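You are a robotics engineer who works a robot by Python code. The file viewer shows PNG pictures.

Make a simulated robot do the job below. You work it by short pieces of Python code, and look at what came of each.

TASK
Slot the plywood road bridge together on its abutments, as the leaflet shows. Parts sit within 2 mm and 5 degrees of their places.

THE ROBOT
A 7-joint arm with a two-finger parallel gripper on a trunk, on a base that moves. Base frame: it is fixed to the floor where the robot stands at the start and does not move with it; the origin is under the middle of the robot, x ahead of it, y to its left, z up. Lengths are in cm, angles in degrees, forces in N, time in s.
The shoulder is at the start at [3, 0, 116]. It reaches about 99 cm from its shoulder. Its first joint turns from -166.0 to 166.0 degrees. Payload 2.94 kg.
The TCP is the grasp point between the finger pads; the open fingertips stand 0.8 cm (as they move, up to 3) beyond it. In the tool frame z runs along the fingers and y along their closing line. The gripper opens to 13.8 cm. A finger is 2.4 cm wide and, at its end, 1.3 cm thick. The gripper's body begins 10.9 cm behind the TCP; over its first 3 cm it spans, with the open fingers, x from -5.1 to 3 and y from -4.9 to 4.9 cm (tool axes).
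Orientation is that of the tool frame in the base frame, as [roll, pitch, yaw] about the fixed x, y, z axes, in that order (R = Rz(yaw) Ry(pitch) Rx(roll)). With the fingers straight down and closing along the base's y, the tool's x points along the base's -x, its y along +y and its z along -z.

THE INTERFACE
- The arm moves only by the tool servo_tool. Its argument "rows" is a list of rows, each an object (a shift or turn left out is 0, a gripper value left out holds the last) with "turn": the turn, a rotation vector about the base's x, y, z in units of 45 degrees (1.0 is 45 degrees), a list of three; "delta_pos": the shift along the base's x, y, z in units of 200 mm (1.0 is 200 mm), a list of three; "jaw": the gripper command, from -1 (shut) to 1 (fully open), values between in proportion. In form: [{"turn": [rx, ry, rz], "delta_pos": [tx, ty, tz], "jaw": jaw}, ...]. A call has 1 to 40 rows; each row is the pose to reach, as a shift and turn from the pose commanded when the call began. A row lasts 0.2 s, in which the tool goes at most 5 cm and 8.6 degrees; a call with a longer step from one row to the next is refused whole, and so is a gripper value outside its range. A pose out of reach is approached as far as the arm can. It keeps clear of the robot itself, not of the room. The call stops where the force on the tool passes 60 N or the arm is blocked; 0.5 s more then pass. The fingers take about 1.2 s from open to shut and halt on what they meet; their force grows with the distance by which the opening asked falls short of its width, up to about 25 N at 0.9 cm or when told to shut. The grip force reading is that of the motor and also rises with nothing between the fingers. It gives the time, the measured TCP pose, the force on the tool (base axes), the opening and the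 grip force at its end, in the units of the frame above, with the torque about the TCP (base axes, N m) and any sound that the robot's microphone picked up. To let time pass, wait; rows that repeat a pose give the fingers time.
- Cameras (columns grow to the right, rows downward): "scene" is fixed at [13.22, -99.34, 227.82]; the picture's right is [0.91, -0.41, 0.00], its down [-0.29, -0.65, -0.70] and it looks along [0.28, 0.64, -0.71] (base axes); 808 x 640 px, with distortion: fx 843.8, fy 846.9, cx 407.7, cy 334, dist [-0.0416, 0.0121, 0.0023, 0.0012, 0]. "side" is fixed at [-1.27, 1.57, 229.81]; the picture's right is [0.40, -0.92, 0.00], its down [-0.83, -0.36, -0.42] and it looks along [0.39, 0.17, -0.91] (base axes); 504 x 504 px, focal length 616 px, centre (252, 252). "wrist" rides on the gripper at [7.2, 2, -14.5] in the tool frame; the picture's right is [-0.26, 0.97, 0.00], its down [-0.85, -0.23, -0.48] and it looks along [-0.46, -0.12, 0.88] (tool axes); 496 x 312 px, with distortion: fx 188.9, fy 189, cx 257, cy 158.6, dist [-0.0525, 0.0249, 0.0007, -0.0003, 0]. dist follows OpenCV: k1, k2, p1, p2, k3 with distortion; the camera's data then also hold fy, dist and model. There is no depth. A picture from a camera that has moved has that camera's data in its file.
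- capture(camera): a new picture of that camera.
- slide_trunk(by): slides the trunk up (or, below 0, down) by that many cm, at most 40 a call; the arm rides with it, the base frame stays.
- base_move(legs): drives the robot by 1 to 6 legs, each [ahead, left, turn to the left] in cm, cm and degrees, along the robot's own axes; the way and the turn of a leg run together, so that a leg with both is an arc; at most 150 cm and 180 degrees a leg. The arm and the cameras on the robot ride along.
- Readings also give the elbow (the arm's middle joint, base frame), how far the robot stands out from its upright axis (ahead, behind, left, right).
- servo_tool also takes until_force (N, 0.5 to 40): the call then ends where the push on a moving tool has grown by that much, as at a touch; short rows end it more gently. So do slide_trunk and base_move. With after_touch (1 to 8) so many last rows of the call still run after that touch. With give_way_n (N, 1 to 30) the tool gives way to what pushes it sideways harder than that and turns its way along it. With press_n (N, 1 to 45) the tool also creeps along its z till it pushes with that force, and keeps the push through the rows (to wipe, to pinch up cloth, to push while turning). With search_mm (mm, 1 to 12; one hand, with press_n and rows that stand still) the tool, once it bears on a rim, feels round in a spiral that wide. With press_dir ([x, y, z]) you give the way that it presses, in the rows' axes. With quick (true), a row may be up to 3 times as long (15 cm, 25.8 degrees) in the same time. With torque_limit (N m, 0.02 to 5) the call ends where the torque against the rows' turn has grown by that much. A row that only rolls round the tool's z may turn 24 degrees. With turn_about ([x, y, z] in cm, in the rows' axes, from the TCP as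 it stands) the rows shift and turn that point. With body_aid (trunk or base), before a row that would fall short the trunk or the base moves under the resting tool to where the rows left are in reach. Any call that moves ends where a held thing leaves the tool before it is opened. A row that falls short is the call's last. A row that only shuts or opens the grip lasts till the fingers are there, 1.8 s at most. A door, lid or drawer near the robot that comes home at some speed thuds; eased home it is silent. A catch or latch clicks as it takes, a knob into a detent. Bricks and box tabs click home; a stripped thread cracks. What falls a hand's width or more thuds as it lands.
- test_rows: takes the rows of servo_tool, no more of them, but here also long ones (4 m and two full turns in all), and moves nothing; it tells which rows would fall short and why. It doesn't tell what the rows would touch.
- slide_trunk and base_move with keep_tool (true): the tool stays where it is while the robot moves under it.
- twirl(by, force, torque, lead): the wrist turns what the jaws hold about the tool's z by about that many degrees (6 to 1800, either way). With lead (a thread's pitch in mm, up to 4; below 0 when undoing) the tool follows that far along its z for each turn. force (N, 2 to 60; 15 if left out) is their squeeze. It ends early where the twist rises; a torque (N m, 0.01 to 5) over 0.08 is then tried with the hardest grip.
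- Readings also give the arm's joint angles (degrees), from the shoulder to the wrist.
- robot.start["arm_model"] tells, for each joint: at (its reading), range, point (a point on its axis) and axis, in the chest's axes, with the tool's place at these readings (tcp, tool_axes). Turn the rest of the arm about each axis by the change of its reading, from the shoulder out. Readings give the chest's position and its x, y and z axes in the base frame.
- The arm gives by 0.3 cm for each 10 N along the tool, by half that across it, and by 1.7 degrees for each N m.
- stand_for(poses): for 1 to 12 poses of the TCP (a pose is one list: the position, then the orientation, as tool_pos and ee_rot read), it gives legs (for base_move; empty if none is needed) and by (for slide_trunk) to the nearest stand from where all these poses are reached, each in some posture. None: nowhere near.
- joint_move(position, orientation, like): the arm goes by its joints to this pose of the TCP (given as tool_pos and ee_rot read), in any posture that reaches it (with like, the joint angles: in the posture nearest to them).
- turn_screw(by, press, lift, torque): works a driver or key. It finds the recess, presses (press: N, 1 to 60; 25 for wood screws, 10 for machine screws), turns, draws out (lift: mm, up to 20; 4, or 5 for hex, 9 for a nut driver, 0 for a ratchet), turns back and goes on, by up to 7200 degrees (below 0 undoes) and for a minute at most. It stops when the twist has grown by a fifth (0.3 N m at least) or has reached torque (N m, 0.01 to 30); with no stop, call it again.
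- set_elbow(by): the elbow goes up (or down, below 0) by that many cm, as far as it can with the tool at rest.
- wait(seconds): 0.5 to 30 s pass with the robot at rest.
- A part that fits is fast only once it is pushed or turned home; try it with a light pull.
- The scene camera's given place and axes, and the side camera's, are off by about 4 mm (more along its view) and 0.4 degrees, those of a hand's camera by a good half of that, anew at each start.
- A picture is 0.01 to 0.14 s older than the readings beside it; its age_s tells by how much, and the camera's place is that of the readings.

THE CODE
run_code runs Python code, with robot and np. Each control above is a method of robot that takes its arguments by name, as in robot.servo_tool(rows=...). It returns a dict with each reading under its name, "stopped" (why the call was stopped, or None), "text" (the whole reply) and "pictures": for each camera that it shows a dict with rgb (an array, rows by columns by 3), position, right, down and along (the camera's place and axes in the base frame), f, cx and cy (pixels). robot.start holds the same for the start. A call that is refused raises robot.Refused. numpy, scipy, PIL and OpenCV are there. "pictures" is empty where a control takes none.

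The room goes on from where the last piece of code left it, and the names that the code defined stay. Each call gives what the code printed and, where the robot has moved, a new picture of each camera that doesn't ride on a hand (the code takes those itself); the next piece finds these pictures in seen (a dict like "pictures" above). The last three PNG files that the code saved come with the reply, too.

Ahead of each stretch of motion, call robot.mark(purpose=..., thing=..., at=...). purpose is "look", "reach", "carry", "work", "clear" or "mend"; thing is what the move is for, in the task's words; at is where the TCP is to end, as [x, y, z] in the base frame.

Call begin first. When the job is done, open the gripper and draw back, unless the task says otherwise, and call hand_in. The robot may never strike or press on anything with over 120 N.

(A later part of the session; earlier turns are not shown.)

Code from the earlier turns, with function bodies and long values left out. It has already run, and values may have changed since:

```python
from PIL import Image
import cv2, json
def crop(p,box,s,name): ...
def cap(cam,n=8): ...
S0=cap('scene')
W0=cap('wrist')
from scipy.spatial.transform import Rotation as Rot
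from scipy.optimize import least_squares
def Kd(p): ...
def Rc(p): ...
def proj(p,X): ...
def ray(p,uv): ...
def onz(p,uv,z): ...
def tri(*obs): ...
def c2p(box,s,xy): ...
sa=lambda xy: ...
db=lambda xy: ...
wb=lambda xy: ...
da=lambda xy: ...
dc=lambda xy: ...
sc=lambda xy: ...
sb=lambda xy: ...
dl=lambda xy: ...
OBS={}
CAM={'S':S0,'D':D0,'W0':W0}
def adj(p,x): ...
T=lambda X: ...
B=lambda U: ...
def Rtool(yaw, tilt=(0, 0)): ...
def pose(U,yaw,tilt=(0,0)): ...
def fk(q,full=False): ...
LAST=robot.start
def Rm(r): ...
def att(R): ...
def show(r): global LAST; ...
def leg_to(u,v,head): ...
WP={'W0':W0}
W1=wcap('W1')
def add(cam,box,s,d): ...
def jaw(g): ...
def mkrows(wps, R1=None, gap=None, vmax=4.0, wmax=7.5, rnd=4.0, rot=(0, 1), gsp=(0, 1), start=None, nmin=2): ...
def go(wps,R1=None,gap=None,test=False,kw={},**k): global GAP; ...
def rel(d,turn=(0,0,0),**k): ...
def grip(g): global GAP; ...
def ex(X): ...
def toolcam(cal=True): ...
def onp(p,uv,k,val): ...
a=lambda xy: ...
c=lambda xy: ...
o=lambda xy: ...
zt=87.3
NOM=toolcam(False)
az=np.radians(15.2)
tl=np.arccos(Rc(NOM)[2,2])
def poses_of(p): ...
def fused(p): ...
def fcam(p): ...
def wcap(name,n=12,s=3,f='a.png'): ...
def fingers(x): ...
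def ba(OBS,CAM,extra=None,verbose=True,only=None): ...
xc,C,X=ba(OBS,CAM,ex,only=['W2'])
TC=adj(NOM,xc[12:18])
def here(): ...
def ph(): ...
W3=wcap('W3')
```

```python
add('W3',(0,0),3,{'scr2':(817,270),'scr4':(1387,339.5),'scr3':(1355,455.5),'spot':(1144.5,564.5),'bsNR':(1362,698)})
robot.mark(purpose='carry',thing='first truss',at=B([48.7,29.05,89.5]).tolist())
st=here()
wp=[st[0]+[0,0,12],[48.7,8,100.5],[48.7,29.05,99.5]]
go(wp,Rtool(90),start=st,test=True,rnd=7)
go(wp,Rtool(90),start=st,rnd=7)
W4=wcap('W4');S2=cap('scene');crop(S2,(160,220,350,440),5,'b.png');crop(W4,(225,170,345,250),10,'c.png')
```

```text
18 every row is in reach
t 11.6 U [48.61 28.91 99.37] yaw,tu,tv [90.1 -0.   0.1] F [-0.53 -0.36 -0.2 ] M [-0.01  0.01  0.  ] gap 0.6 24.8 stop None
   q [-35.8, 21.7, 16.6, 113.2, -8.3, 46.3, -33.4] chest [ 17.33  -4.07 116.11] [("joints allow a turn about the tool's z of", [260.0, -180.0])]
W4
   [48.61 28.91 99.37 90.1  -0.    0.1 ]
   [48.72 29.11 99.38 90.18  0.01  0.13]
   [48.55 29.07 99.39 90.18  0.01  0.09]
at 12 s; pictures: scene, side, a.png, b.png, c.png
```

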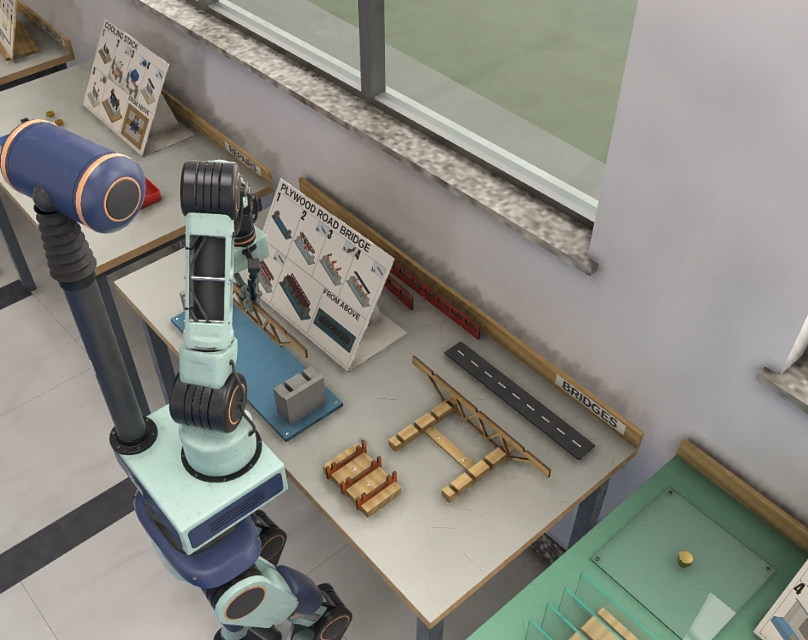

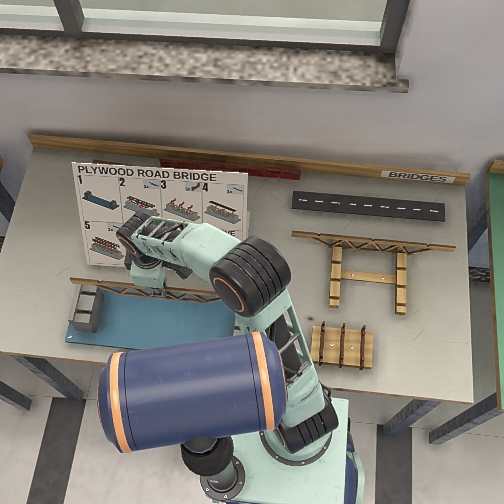

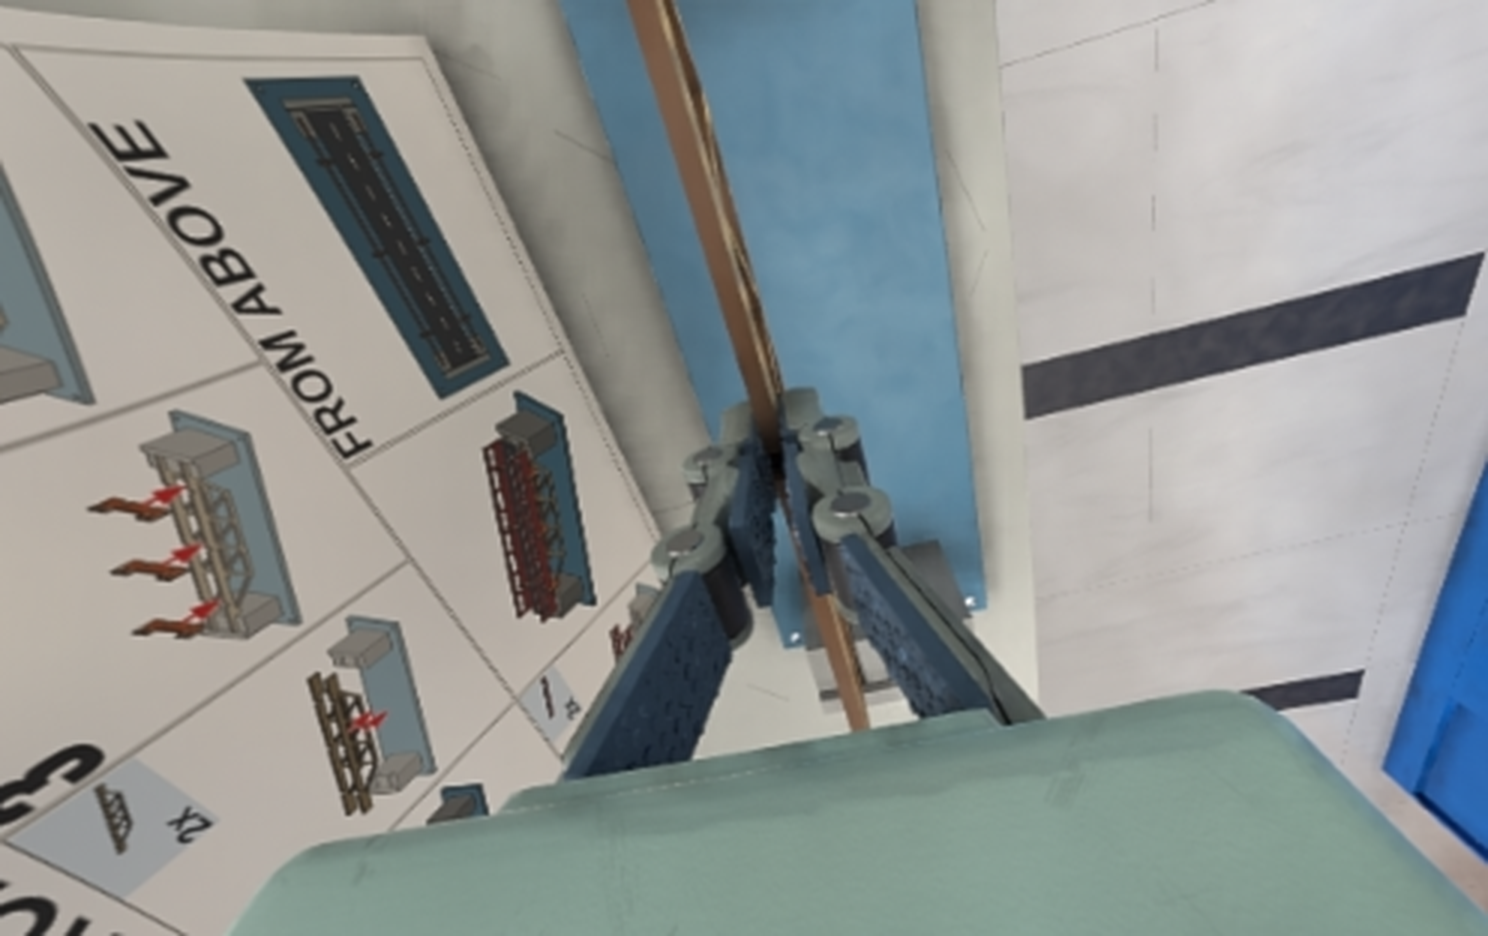

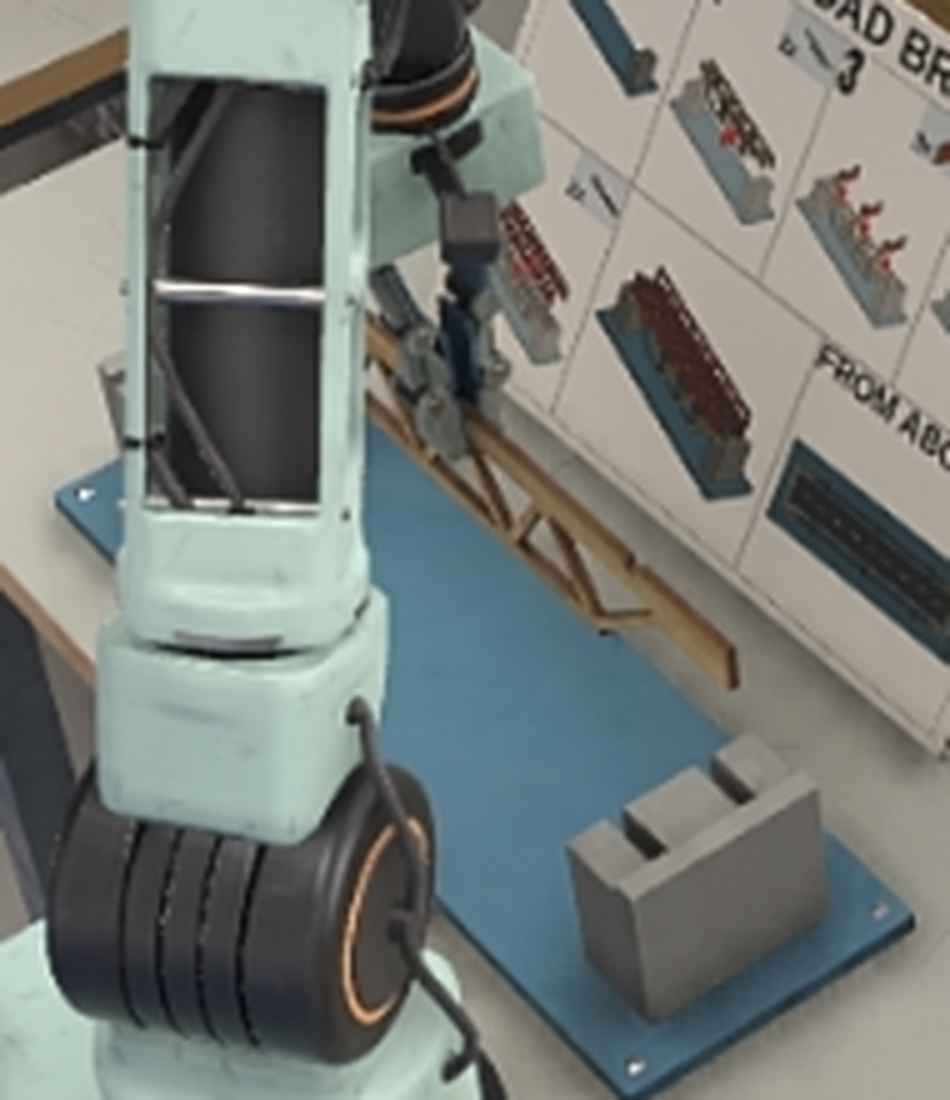

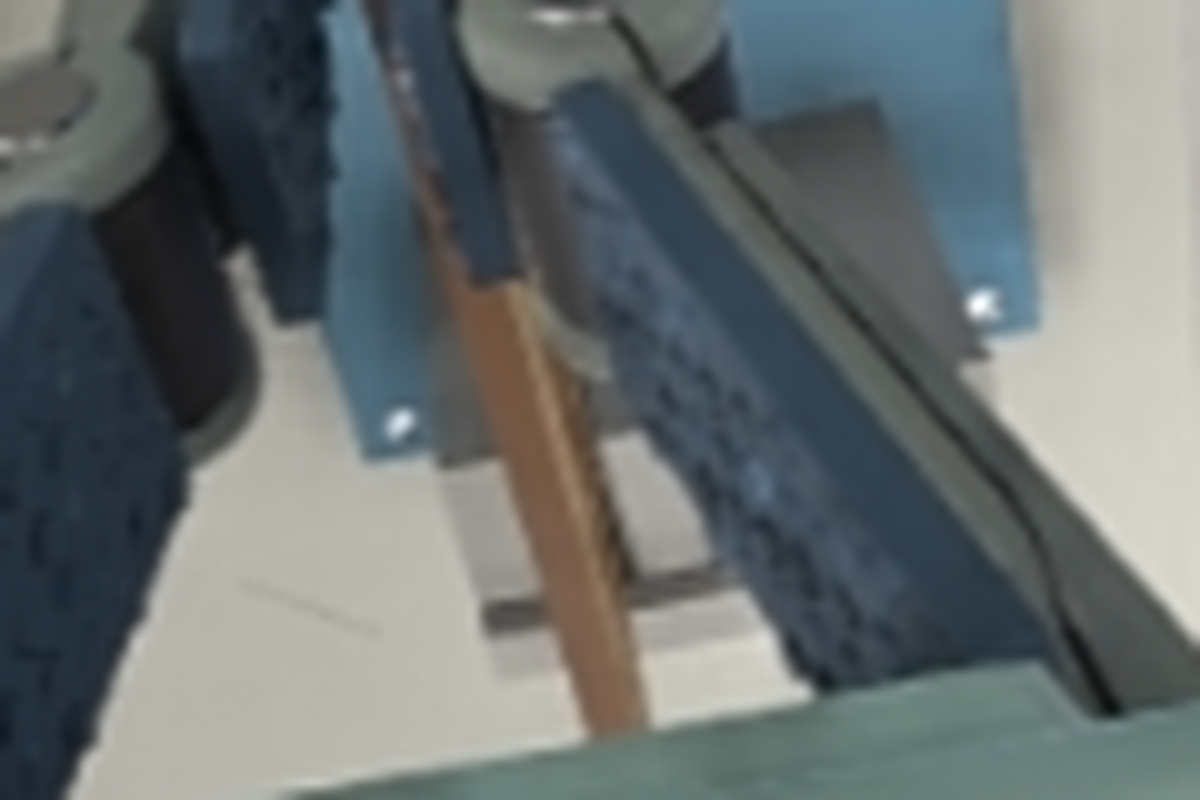

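```python
add('W4',(225,170),10,{'bsFL':(402,424),'bsNL':(984,303),'aLiF':(438,469),'aLwF':(498,683),'aLiN':(992,354),'bNL':(1042,329)})
add('S',(160,220),5,{'bsNL':(86,493),'bNL':(54,493)})
add('D',(55,270),7,{'bsNL':(105,468),'aLiN':(237,372),'bNL':(71,495)})
add('W4',(0,0),3,{'lfBR':(427,36)})
xc,C,X=ba(OBS,CAM,ex,only=['W3','W4']);D=C['D'];S=C['S'];TC=adj(NOM,xc[12:18])
for k in ['tNL','tNmid','tNR','tFL','tFmid','tFR','bsFR','aR1','aR2','aR3','aR4','aL3','aL4','aRwF','aRwN','aRiN']: print(k,T(X[k]))
def rect(p,img,O,A,Bv,s):
    # O top-left, A right edge vector, Bv down vector (table axes)
    O,A,Bv=map(lambda x:np.array(x,float),(O,A,Bv));w=int(np.linalg.norm(A)*s);h=int(np.linalg.norm(Bv)*s)
    i,j=np.meshgrid((np.arange(w)+.5)/w,(np.arange(h)+.5)/h)
    uv=proj(p,B(O+i.reshape(-1,1)*A+j.reshape(-1,1)*Bv)).astype(np.float32).reshape(h,w,2)
    return cv2.remap(img,uv[...,0],uv[...,1],cv2.INTER_CUBIC)
Image.fromarray(rect(C['W4'],W4['rgb'],T(X['lfTL']),T(X['lfTR']-X['lfTL']),T(X['lfBR']-X['lfTR']),36)).save('a.png')
def over(p,img,box,s,segs,name=None,col=(255,0,255)):
    im=np.array(Image.fromarray(img).crop(box).resize(((box[2]-box[0])*s,(box[3]-box[1])*s),Image.LANCZOS))
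    for sg in segs:
        sg=np.array(sg,float);pts=np.concatenate([np.linspace(sg[i],sg[i+1],8) for i in range(len(sg)-1)])
        uv=(proj(p,B(pts))+.5-box[:2])*s
        cv2.polylines(im,[np.round(np.clip(uv,-1e4,1e4)*16).astype(np.int32)],False,col,1,cv2.LINE_AA,4)
    if name: Image.fromarray(im).save(name)
    return im
def boxe(c,h,R=np.eye(3),top=False):
    c=np.array(c,float);f=lambda a,b,d:c+R@(np.array([a,b,d])*h);q=[(-1,-1),(1,-1),(1,1),(-1,1),(-1,-1)]
    o=[[f(a,b,1) for a,b in q]]
    if not top: o+=[[f(a,b,-1) for a,b in q]]+[[f(a,b,1),f(a,b,-1)] for a,b in q[:4]]
    return o
def hcat(ims,name):
    h=max(i.shape[0] for i in ims);Image.fromarray(np.hstack([np.pad(i,((0,h-i.shape[0]),(0,6),(0,0))) for i in ims])).save(name)
D2=cap('side');t,R=ph()
seg=boxe(t+[0,.06,-1.5],[.3,21,1])
hcat([over(S,S2['rgb'],(280,325,325,385),14,seg),over(D,D2['rgb'],(60,265,110,305),14,seg)],'b.png')
Image.fromarray(np.hstack([np.array(Image.fromarray(w['rgb']).crop((195,0,305,250)).resize((440,1000),Image.LANCZOS)) for w in (W3,W4)])).save('c.png')
```

```text
[[ 0.02 -0.27  0.34 -0.2  -0.1   0.26]
 [ 0.13 -0.16 -0.26  0.23  0.25 -0.17]
 [-0.15 -0.06 -0.19 -0.01  0.02 -0.01]
 [ 0.06  0.03  0.03 -0.02  0.01 -0.08]
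 [ 0.   -0.01 -0.08  0.05 -0.03 -0.02]
 [ 0.02 -0.01  0.01  0.   -0.02  0.03]
 [-0.02 -0.06 -0.01 -0.03  0.02  0.01]
 [ 0.02 -0.    0.02 -0.01 -0.02  0.04]]
sd [0.04 0.04 0.1  0.08 0.08 0.07] fing [ 0.66  0.8   0.96 -0.47 -0.22  0.53]
scr2 [ 64.3  -24.87  80.42] S[ 0.3 -0.2] D[-0.1  0.1] W0[ 0.2 -0. ] W1[ 0.1 -0.1] W2[0.1 0. ] W3[-0.1 -0.2]
scr3 [ 44.34 -12.31  82.07] D[-0.   0.1] W1[-0.   0.1] S[0.1 0.1] W2[0.1 0.1] W3[-0.1  0. ]
scr4 [ 44.32 -17.32  82.11] D[0.1 0.1] W0[0.5 0. ] W1[ 0.1 -0.2] S[0.4 0.2] W2[-0.   0.1] W3[ 0.  -0.1]
bsNR [39.56  5.35 81.05] D[-0.2  0.4] W0[0.2 0.2] W1[0.  0.2] S[0.1 0.2] W2[ 0.1 -0.1] W3[-0.1  0. ]
lfBR [61.42 11.35 80.25] S[-0.5  0.2] D[0.1 0.1] W0[-0.   0.3] W4[-0.1  0.1]
spot [51.34 -6.71 79.89] W1[0.1 0.3] D[-0.   0.2] W2[-0.  0.] W3[ 0.1 -0. ]
aLiF [51.35 46.57 89.15] D[-0.  -0.3] S[0.1 0.2] W4[0.2 0.1]
aLwF [51.41 51.59 89.78] D[-0.3 -0. ] S[ 0.3 -0.1] W4[ 0.1 -0.3]
bsNL [39.71 53.06 80.99] W4[-0.   0.1] S[0. 0.] D[0.1 0.1]
aLiN [41.4  46.61 89.  ] W4[ 0. -0.] D[-0. -0.]
bNL [38.51 54.   81.14] W4[-0.  -0.1] S[ 0.2 -0.2] D[-0.1  0.2]
tNL [66.99  0.13 87.5 ]
tNmid [ 66.84 -20.87  87.56]
tNR [ 66.89 -41.85  87.53]
tFL [71.94  0.14 87.53]
tFmid [ 71.88 -20.85  87.33]
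tFR [ 71.93 -41.86  87.54]
bsFR [53.2   5.39 81.02]
aR1 [43.38 11.7  89.12]
aR2 [44.53 11.73 89.07]
aR3 [48.13 11.67 89.18]
aR4 [49.24 11.65 89.18]
aL3 [48.25 46.54 89.19]
aL4 [49.29 46.52 89.18]
aRwF [51.31  6.66 89.71]
aRwN [41.3   6.64 89.75]
aRiN [41.29 11.66 89.14]
here [48.63 29.03 99.38] [90.15  0.01  0.11]
at 12 s; pictures: a.png, b.png, c.png
```

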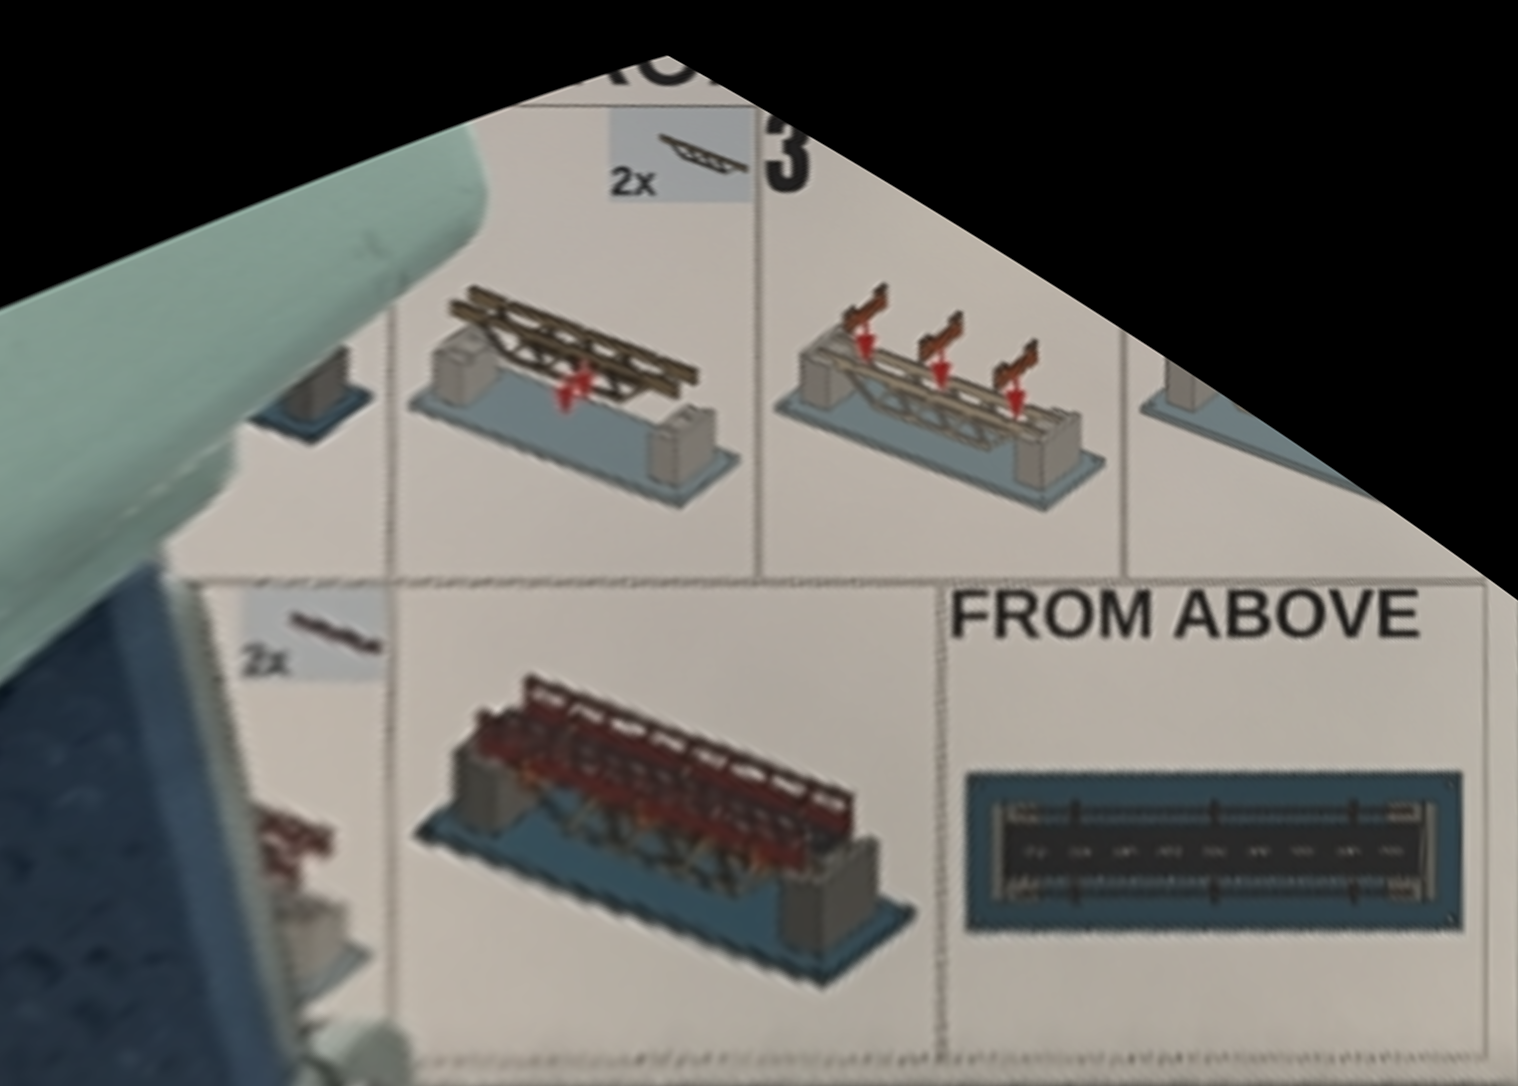

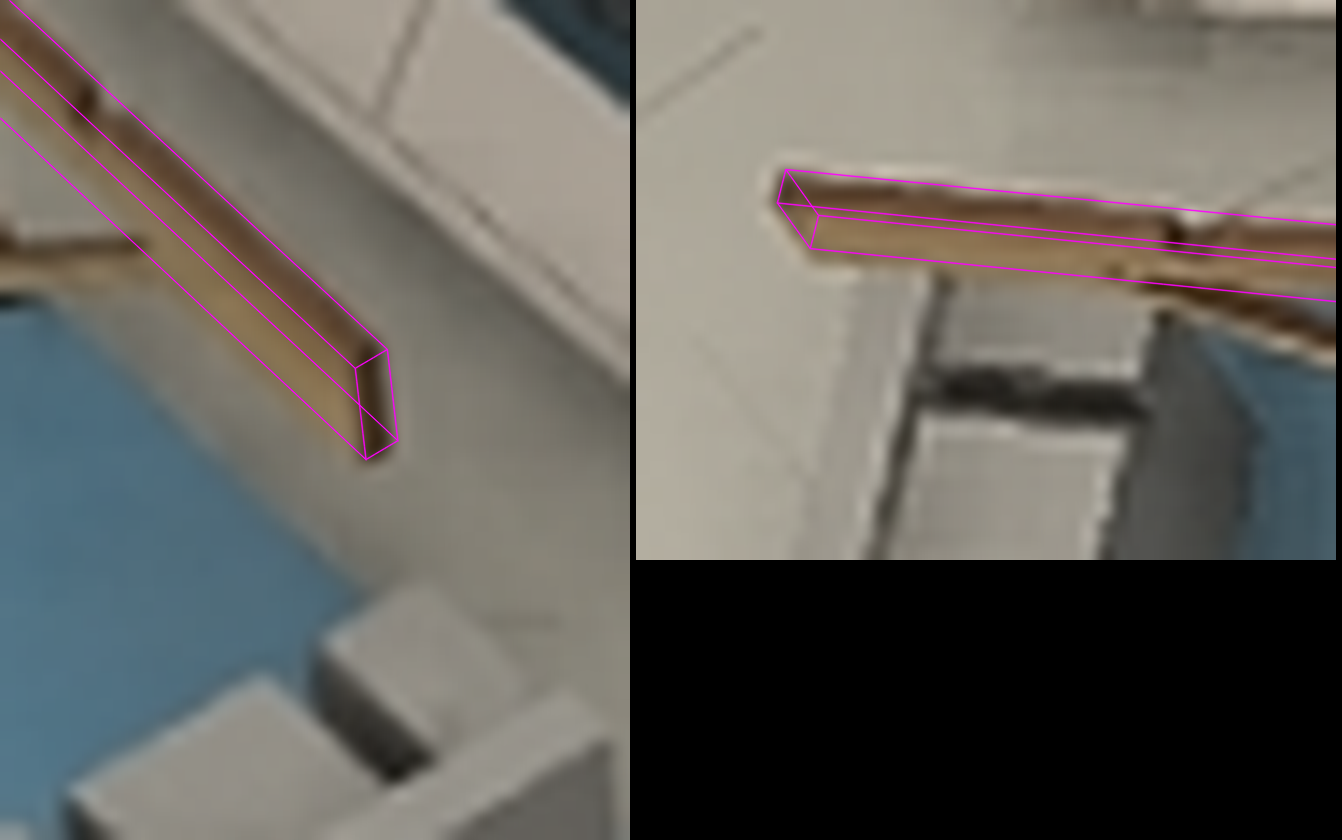

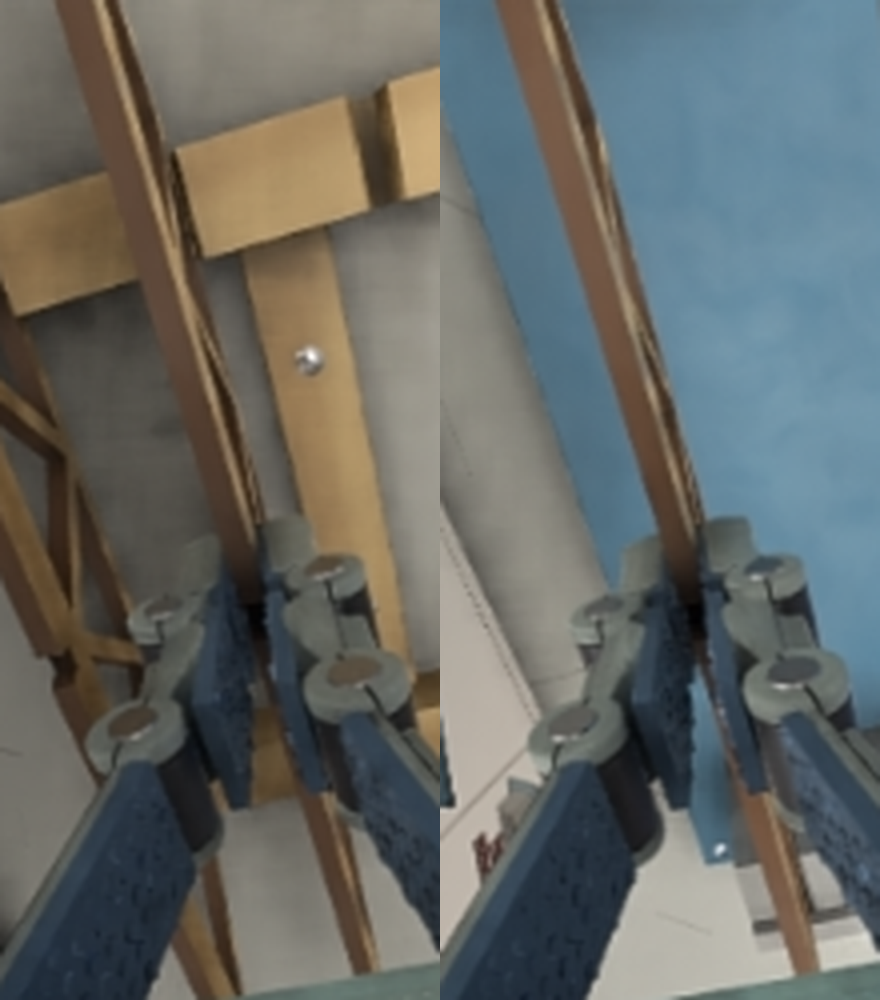

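```python
rel([0.13,0.02,-6.2],(0,-0.1,-0.28),vmax=3)
t,R=ph()
BC=np.array([46.34,29.11,0]);BR=Rot.from_rotvec([0,0,np.radians(-0.12)]).as_matrix()
def br(u,v,z): return BC+BR@np.array([u,v,z])
def views(seg,name='b.png'):
    global Sn,Dn
    Sn=cap('scene');Dn=cap('side')
    a=[over(S,Sn['rgb'],(268,350,333,410),11,s_) for s_ in ([],seg)];b=[over(D,Dn['rgb'],(60,270,125,330),11,s_) for s_ in ([],seg)]
    hcat([np.vstack(a),np.vstack(b)],name)
views(boxe(t+[0,.06,-1.6],[.3,21,1.1],BR))
W5=wcap('W5',f=None)
ab=[[br(u,17.45,89.15),br(u,21.2,89.15)] for u in (-5,-2.95,-1.85,1.85,2.95,5)]+[[br(-5,17.45,89.15),br(5,17.45,89.15)]]
over(C['W5'],W5['rgb'],(225,170,345,250),10,ab,'a.png');
```

```text
t 12.7 U [48.85 29.01 93.13] yaw,tu,tv [90.1 -0.   0.1] F [ 0.38  0.2  -0.5 ] M [-0.04 -0.03  0.03] gap 0.6 24.2 stop None
   q [-37.1, 28.6, 14.9, 115.0, -11.4, 37.8, -31.2] chest [ 17.34  -4.06 116.12] [("joints allow a turn about the tool's z of", [260.0, -180.0])]
here [48.82 29.08 93.26] [90.17  0.04  0.11]
W5
   [48.85 29.01 93.13 90.1  -0.    0.1 ]
   [48.81 29.15 93.3  90.17  0.05  0.13]
   [48.81 29.07 93.34 90.24  0.05  0.1 ]
at 13 s; pictures: scene, side, b.png, a.png
```

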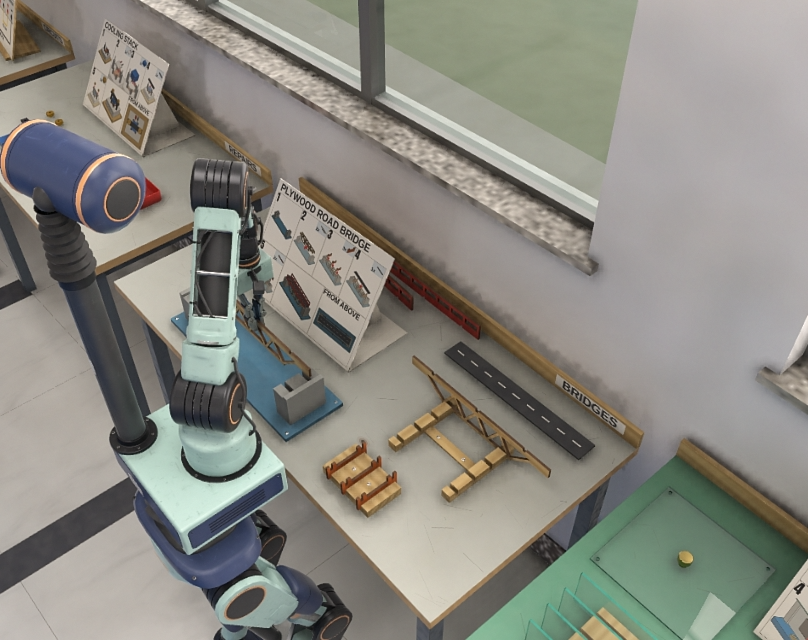

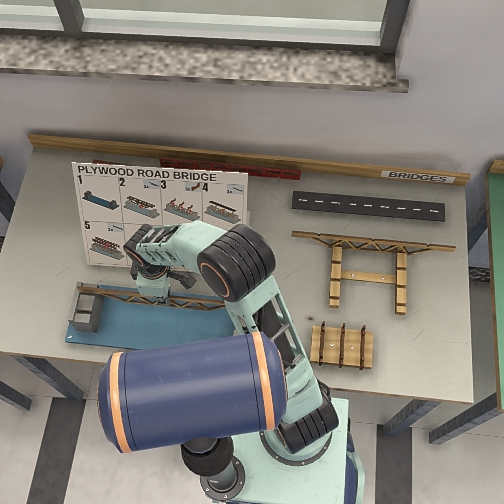

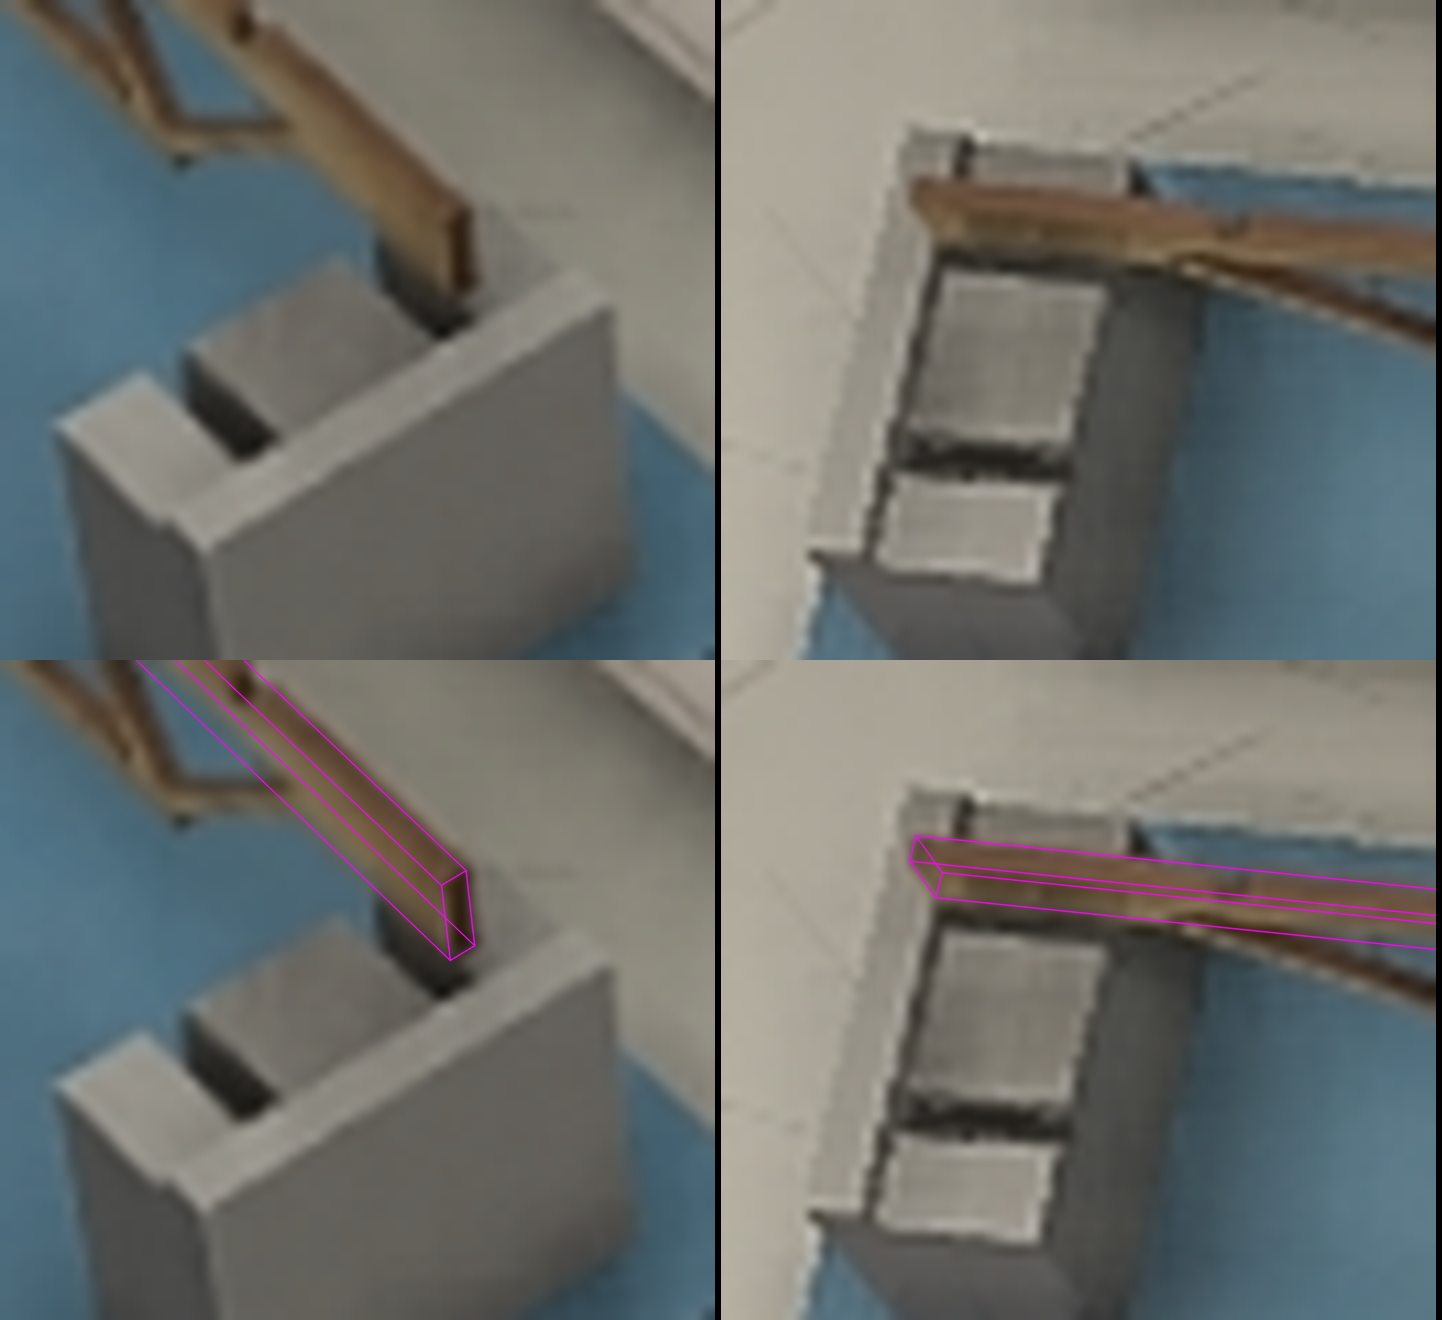

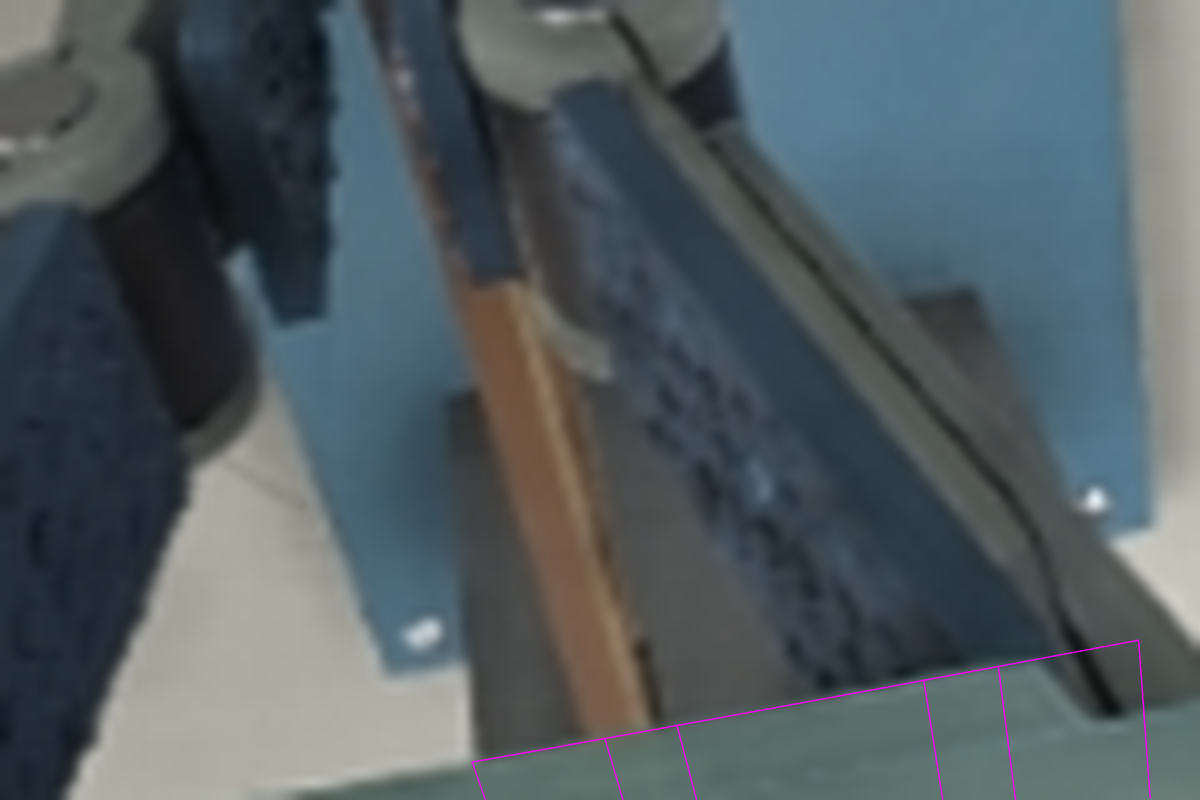

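```python
def down(dz,f,corr=(0,0),turn=(0,0,0),step=0.4,nc=2):
    n=int(np.ceil(dz/step));rows=[]
    for i in range(1,n+1):
        k=min(1,i/nc);rows.append({'delta_pos':(B([corr[0]*k,corr[1]*k,-dz*i/n])/20).tolist(),'turn':(B(turn)*k/45).tolist()})
    r=show(robot.servo_tool(rows=rows,until_force=f));return r
r=down(4.0,6,(-0.07,-0.02),(0,0,-0.25));print(r['text'])
t,R=ph();views(boxe(br(2.4,0,88.05),[.3,21,1.1],BR));W6=wcap('W6')
```

```text
t 15.2 U [48.78 28.93 90.17] yaw,tu,tv [89.8  0.2  0.2] F [0.18 0.26 0.9 ] M [ 0.1  -0.05  0.06] gap 0.6 24.6 stop stopped in row 10: the force on the tool changed by as much as was asked; the commanded pose now lies on the row's line, as far along as the tool got
   q [-38.2, 32.2, 13.6, 115.7, -12.9, 33.5, -29.4] chest [ 17.33  -4.07 116.11] [("joints allow a turn about the tool's z of", [260.0, -180.0]), ('stopped in row 10', "the force on the tool changed by as much as was asked; the commanded pose now lies on the row's line, as far along as the tool got")]
clock: 15.2
tool_pos: [37.97, 42.13, 90.17]
ee_rot: [179.8, 0.2, -72.9]
wrist_force: [0.1, 0.3, 0.9]
wrist_torque: [0.11, -0.02, 0.06]
finger_gap: 0.6
finger_force: 24.6
joint angles: [-38.2, 32.2, 13.6, 115.7, -12.9, 33.5, -29.4]
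elbow: [32.55, 21.03, 144.96]
joints allow a turn about the tool's z of: [260.0, -180.0]
trunk travel left (down, up): [-38.0, 7.3]
robot x, y, heading: [18.06, 1.69, 17.0]
stands out: [36.3, 28.3, 38.5, 28.3]
chest position: [17.76, 1.27, 116.11]
chest axes: [[0.9561, 0.2929, 0.0], [-0.2929, 0.9561, 0.0], [0.0, 0.0, 1.0]]
stopped in row 10: the force on the tool changed by as much as was asked; the commanded pose now lies on the row's line, as far along as the tool got
here [48.75 28.97 90.21] [89.74  0.15  0.1 ]
W6
   [48.78 28.93 90.17 89.8   0.2   0.2 ]
   [48.74 29.01 90.2  89.7   0.17  0.02]
   [48.71 28.98 90.27 89.72  0.09  0.08]
at 15 s; pictures: scene, side, b.png, a.png
```

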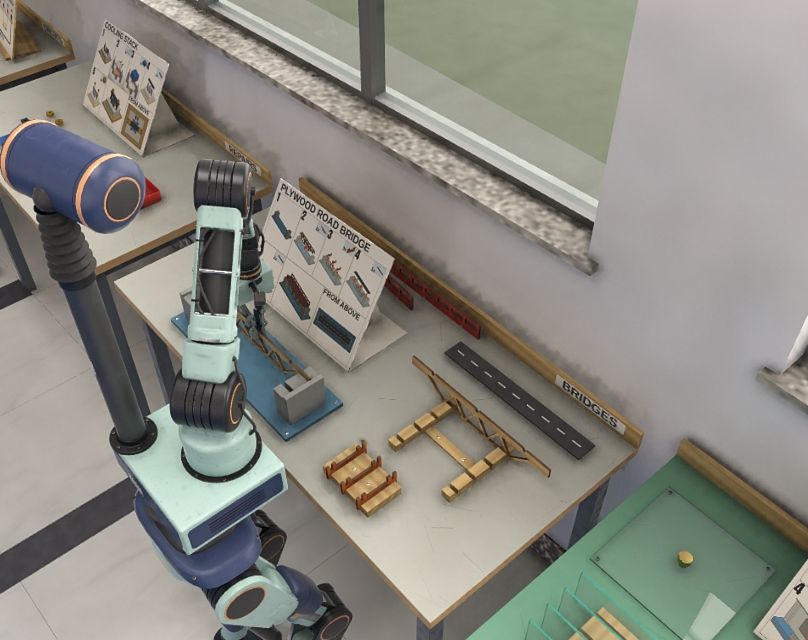

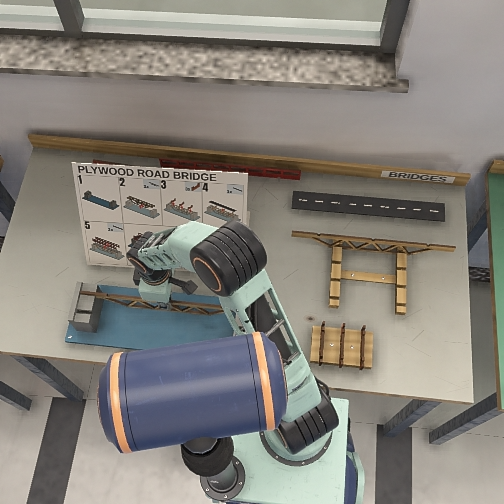

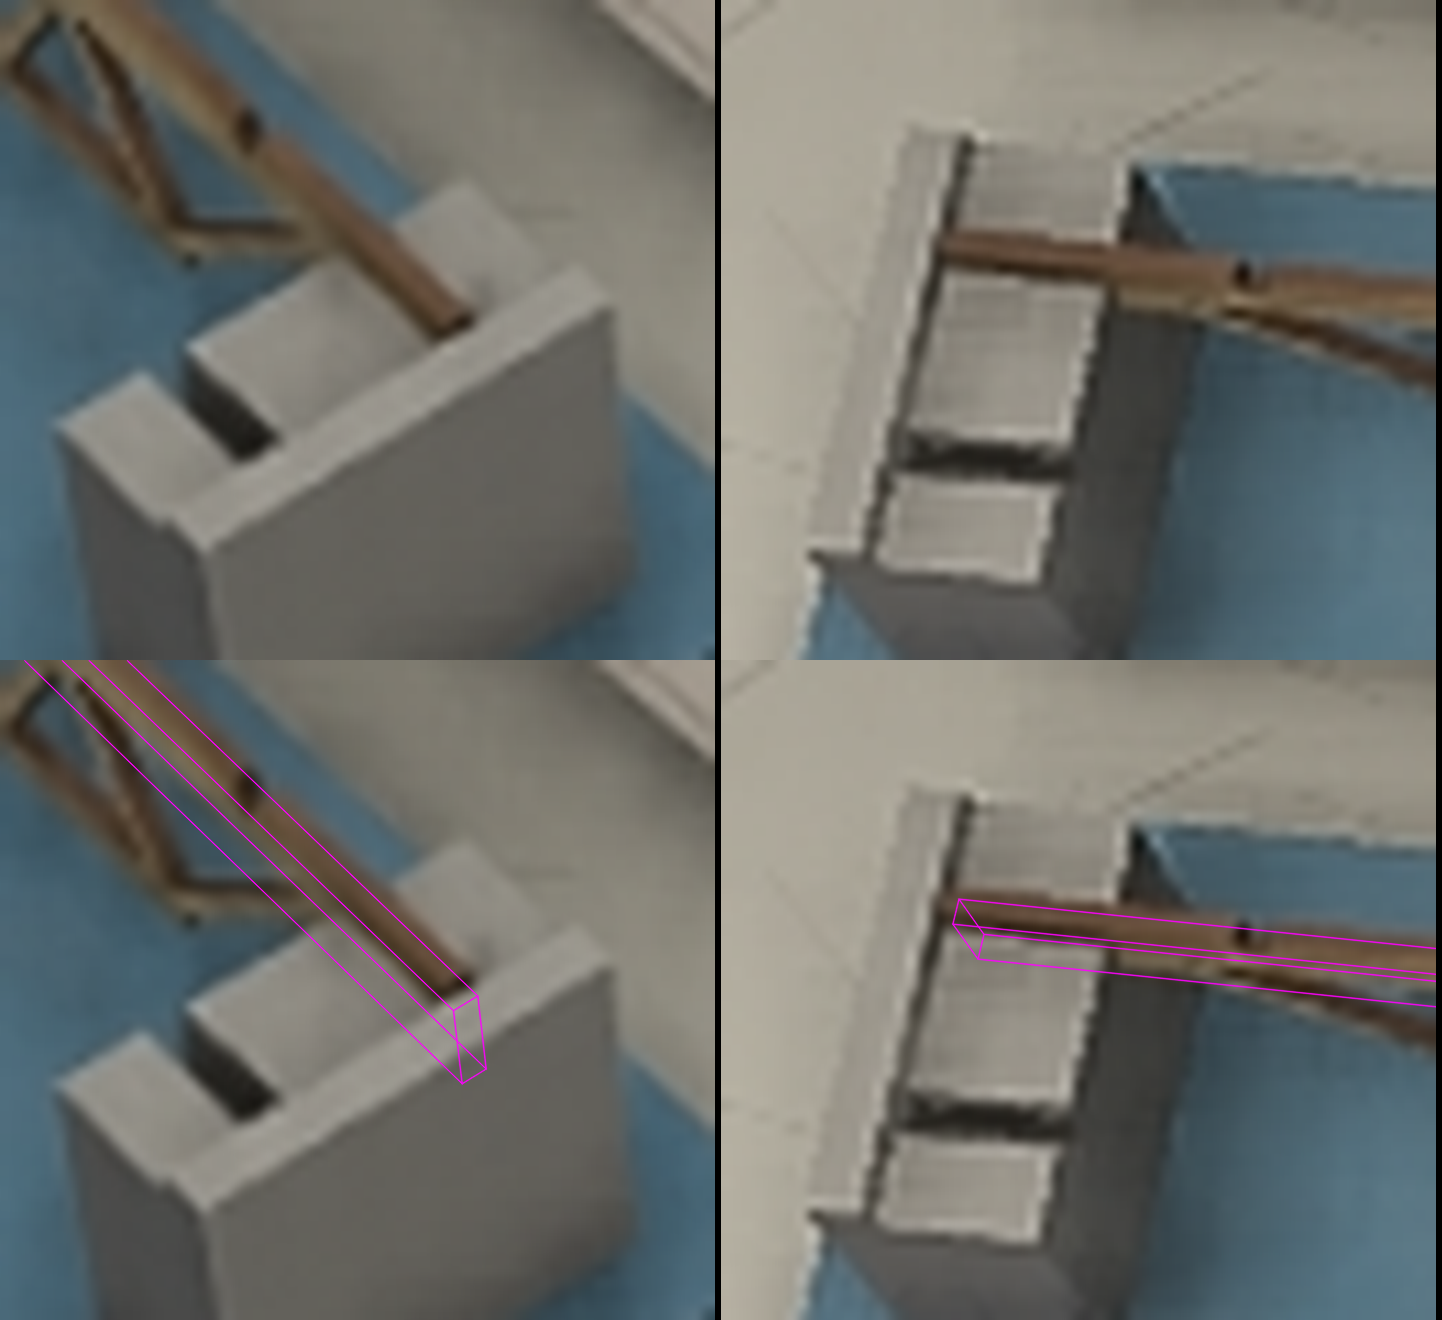

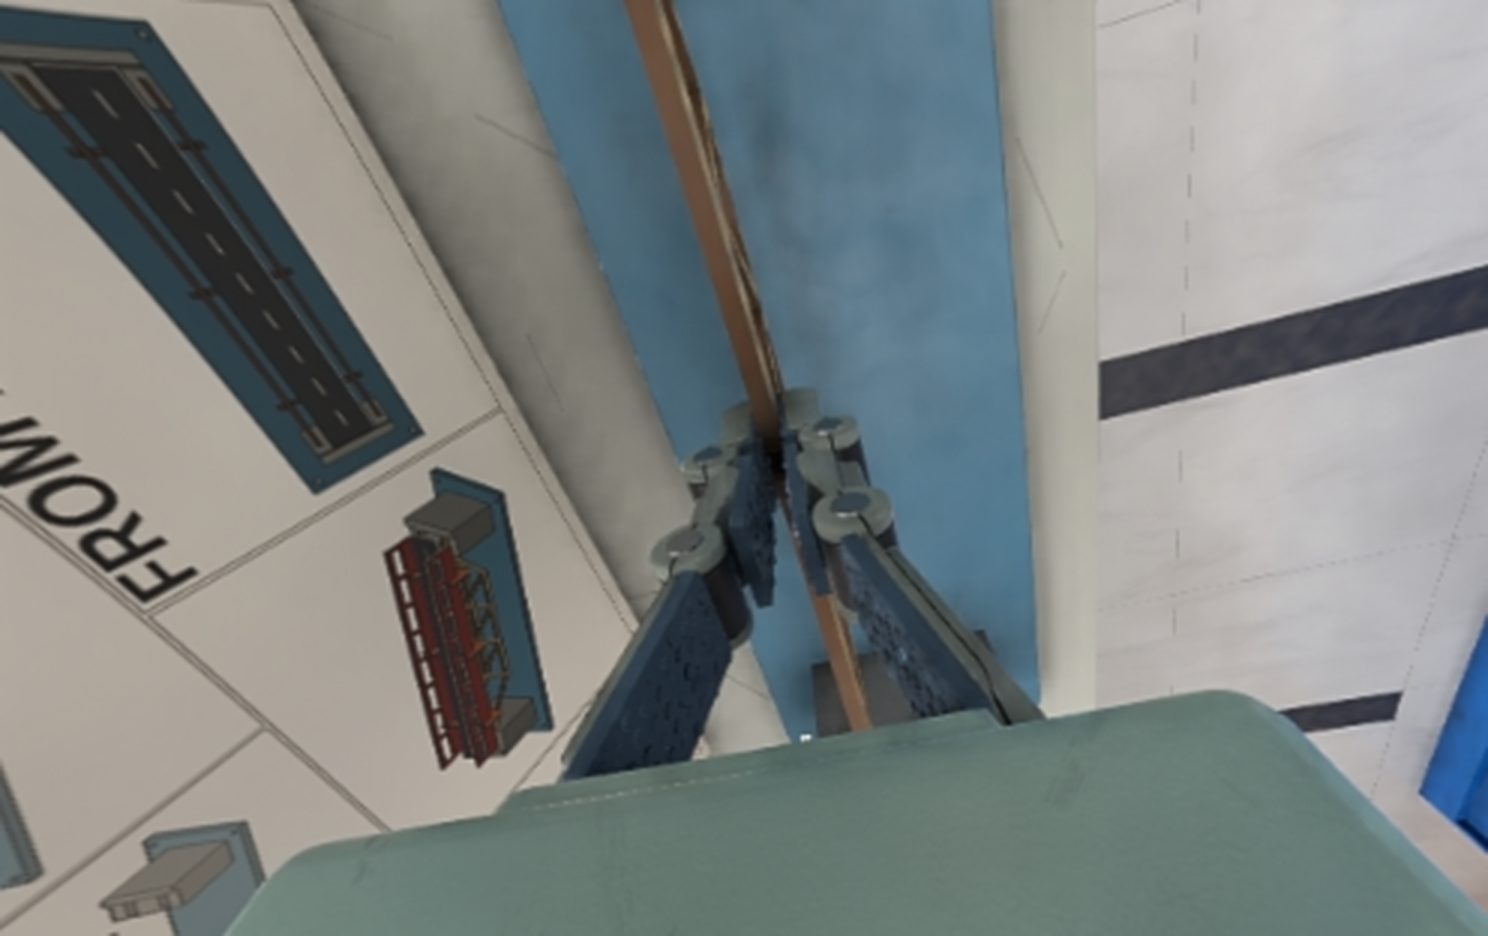

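```python
def ont(p,uv,k,val):
    v=T(ray(p,uv));o=T(p['position']);return o+v*((val-o[k])/v[k])
for xy in [(883,126),(875,174),(810,506),(803,541)]: print(ont(C['W1'],c2p((355,0),10,xy),1,11.67))
print(ont(S,c2p((180,265),14,(530,438)),1,46.56),ont(C['W5'],c2p((225,170),10,(645,638)),1,46.56))
for xy in [(1320,538),(1287,491),(107,795),(122,748)]: print(ont(C['W1'],c2p((175,105),7,xy),0,71.62))
for xy in [(430,186),(431,222),(1113,772),(1108,808)]: print(ont(S,sa(xy),0,66.62))
Image.fromarray(rect(C['W6'],W6['rgb'],T(X['lfTL']+.5*(X['lfBR']-X['lfTR'])+.25*(X['lfTR']-X['lfTL'])),.75*T(X['lfTR']-X['lfTL']),.5*T(X['lfBR']-X['lfTR']),50)).save('a.png')
Image.fromarray(np.vstack([rect(c_,i['rgb'],[u,2,89],[0,-46,0],[0,0,-10],34) for c_,i,u in [(S,S0,66.62),(S,Sn,71.62),(C['W1'],W1,66.62),(C['W1'],W1,71.62)]])).save('b.png')
```

```text
[43.71 11.67 87.48]
[44.28 11.67 87.51]
[48.59 11.67 87.47]
[49.09 11.67 87.45]
[48.76 46.56 87.61] [48.46 46.56 87.49]
[71.62  0.02 87.77]
[71.62  0.2  85.14]
[ 71.62 -41.64  87.76]
[ 71.62 -41.83  85.38]
[66.62  0.12 87.46]
[66.62  0.07 85.09]
[ 66.62 -41.8   87.54]
[ 66.62 -41.88  85.13]
at 15 s; pictures: a.png, b.png
```

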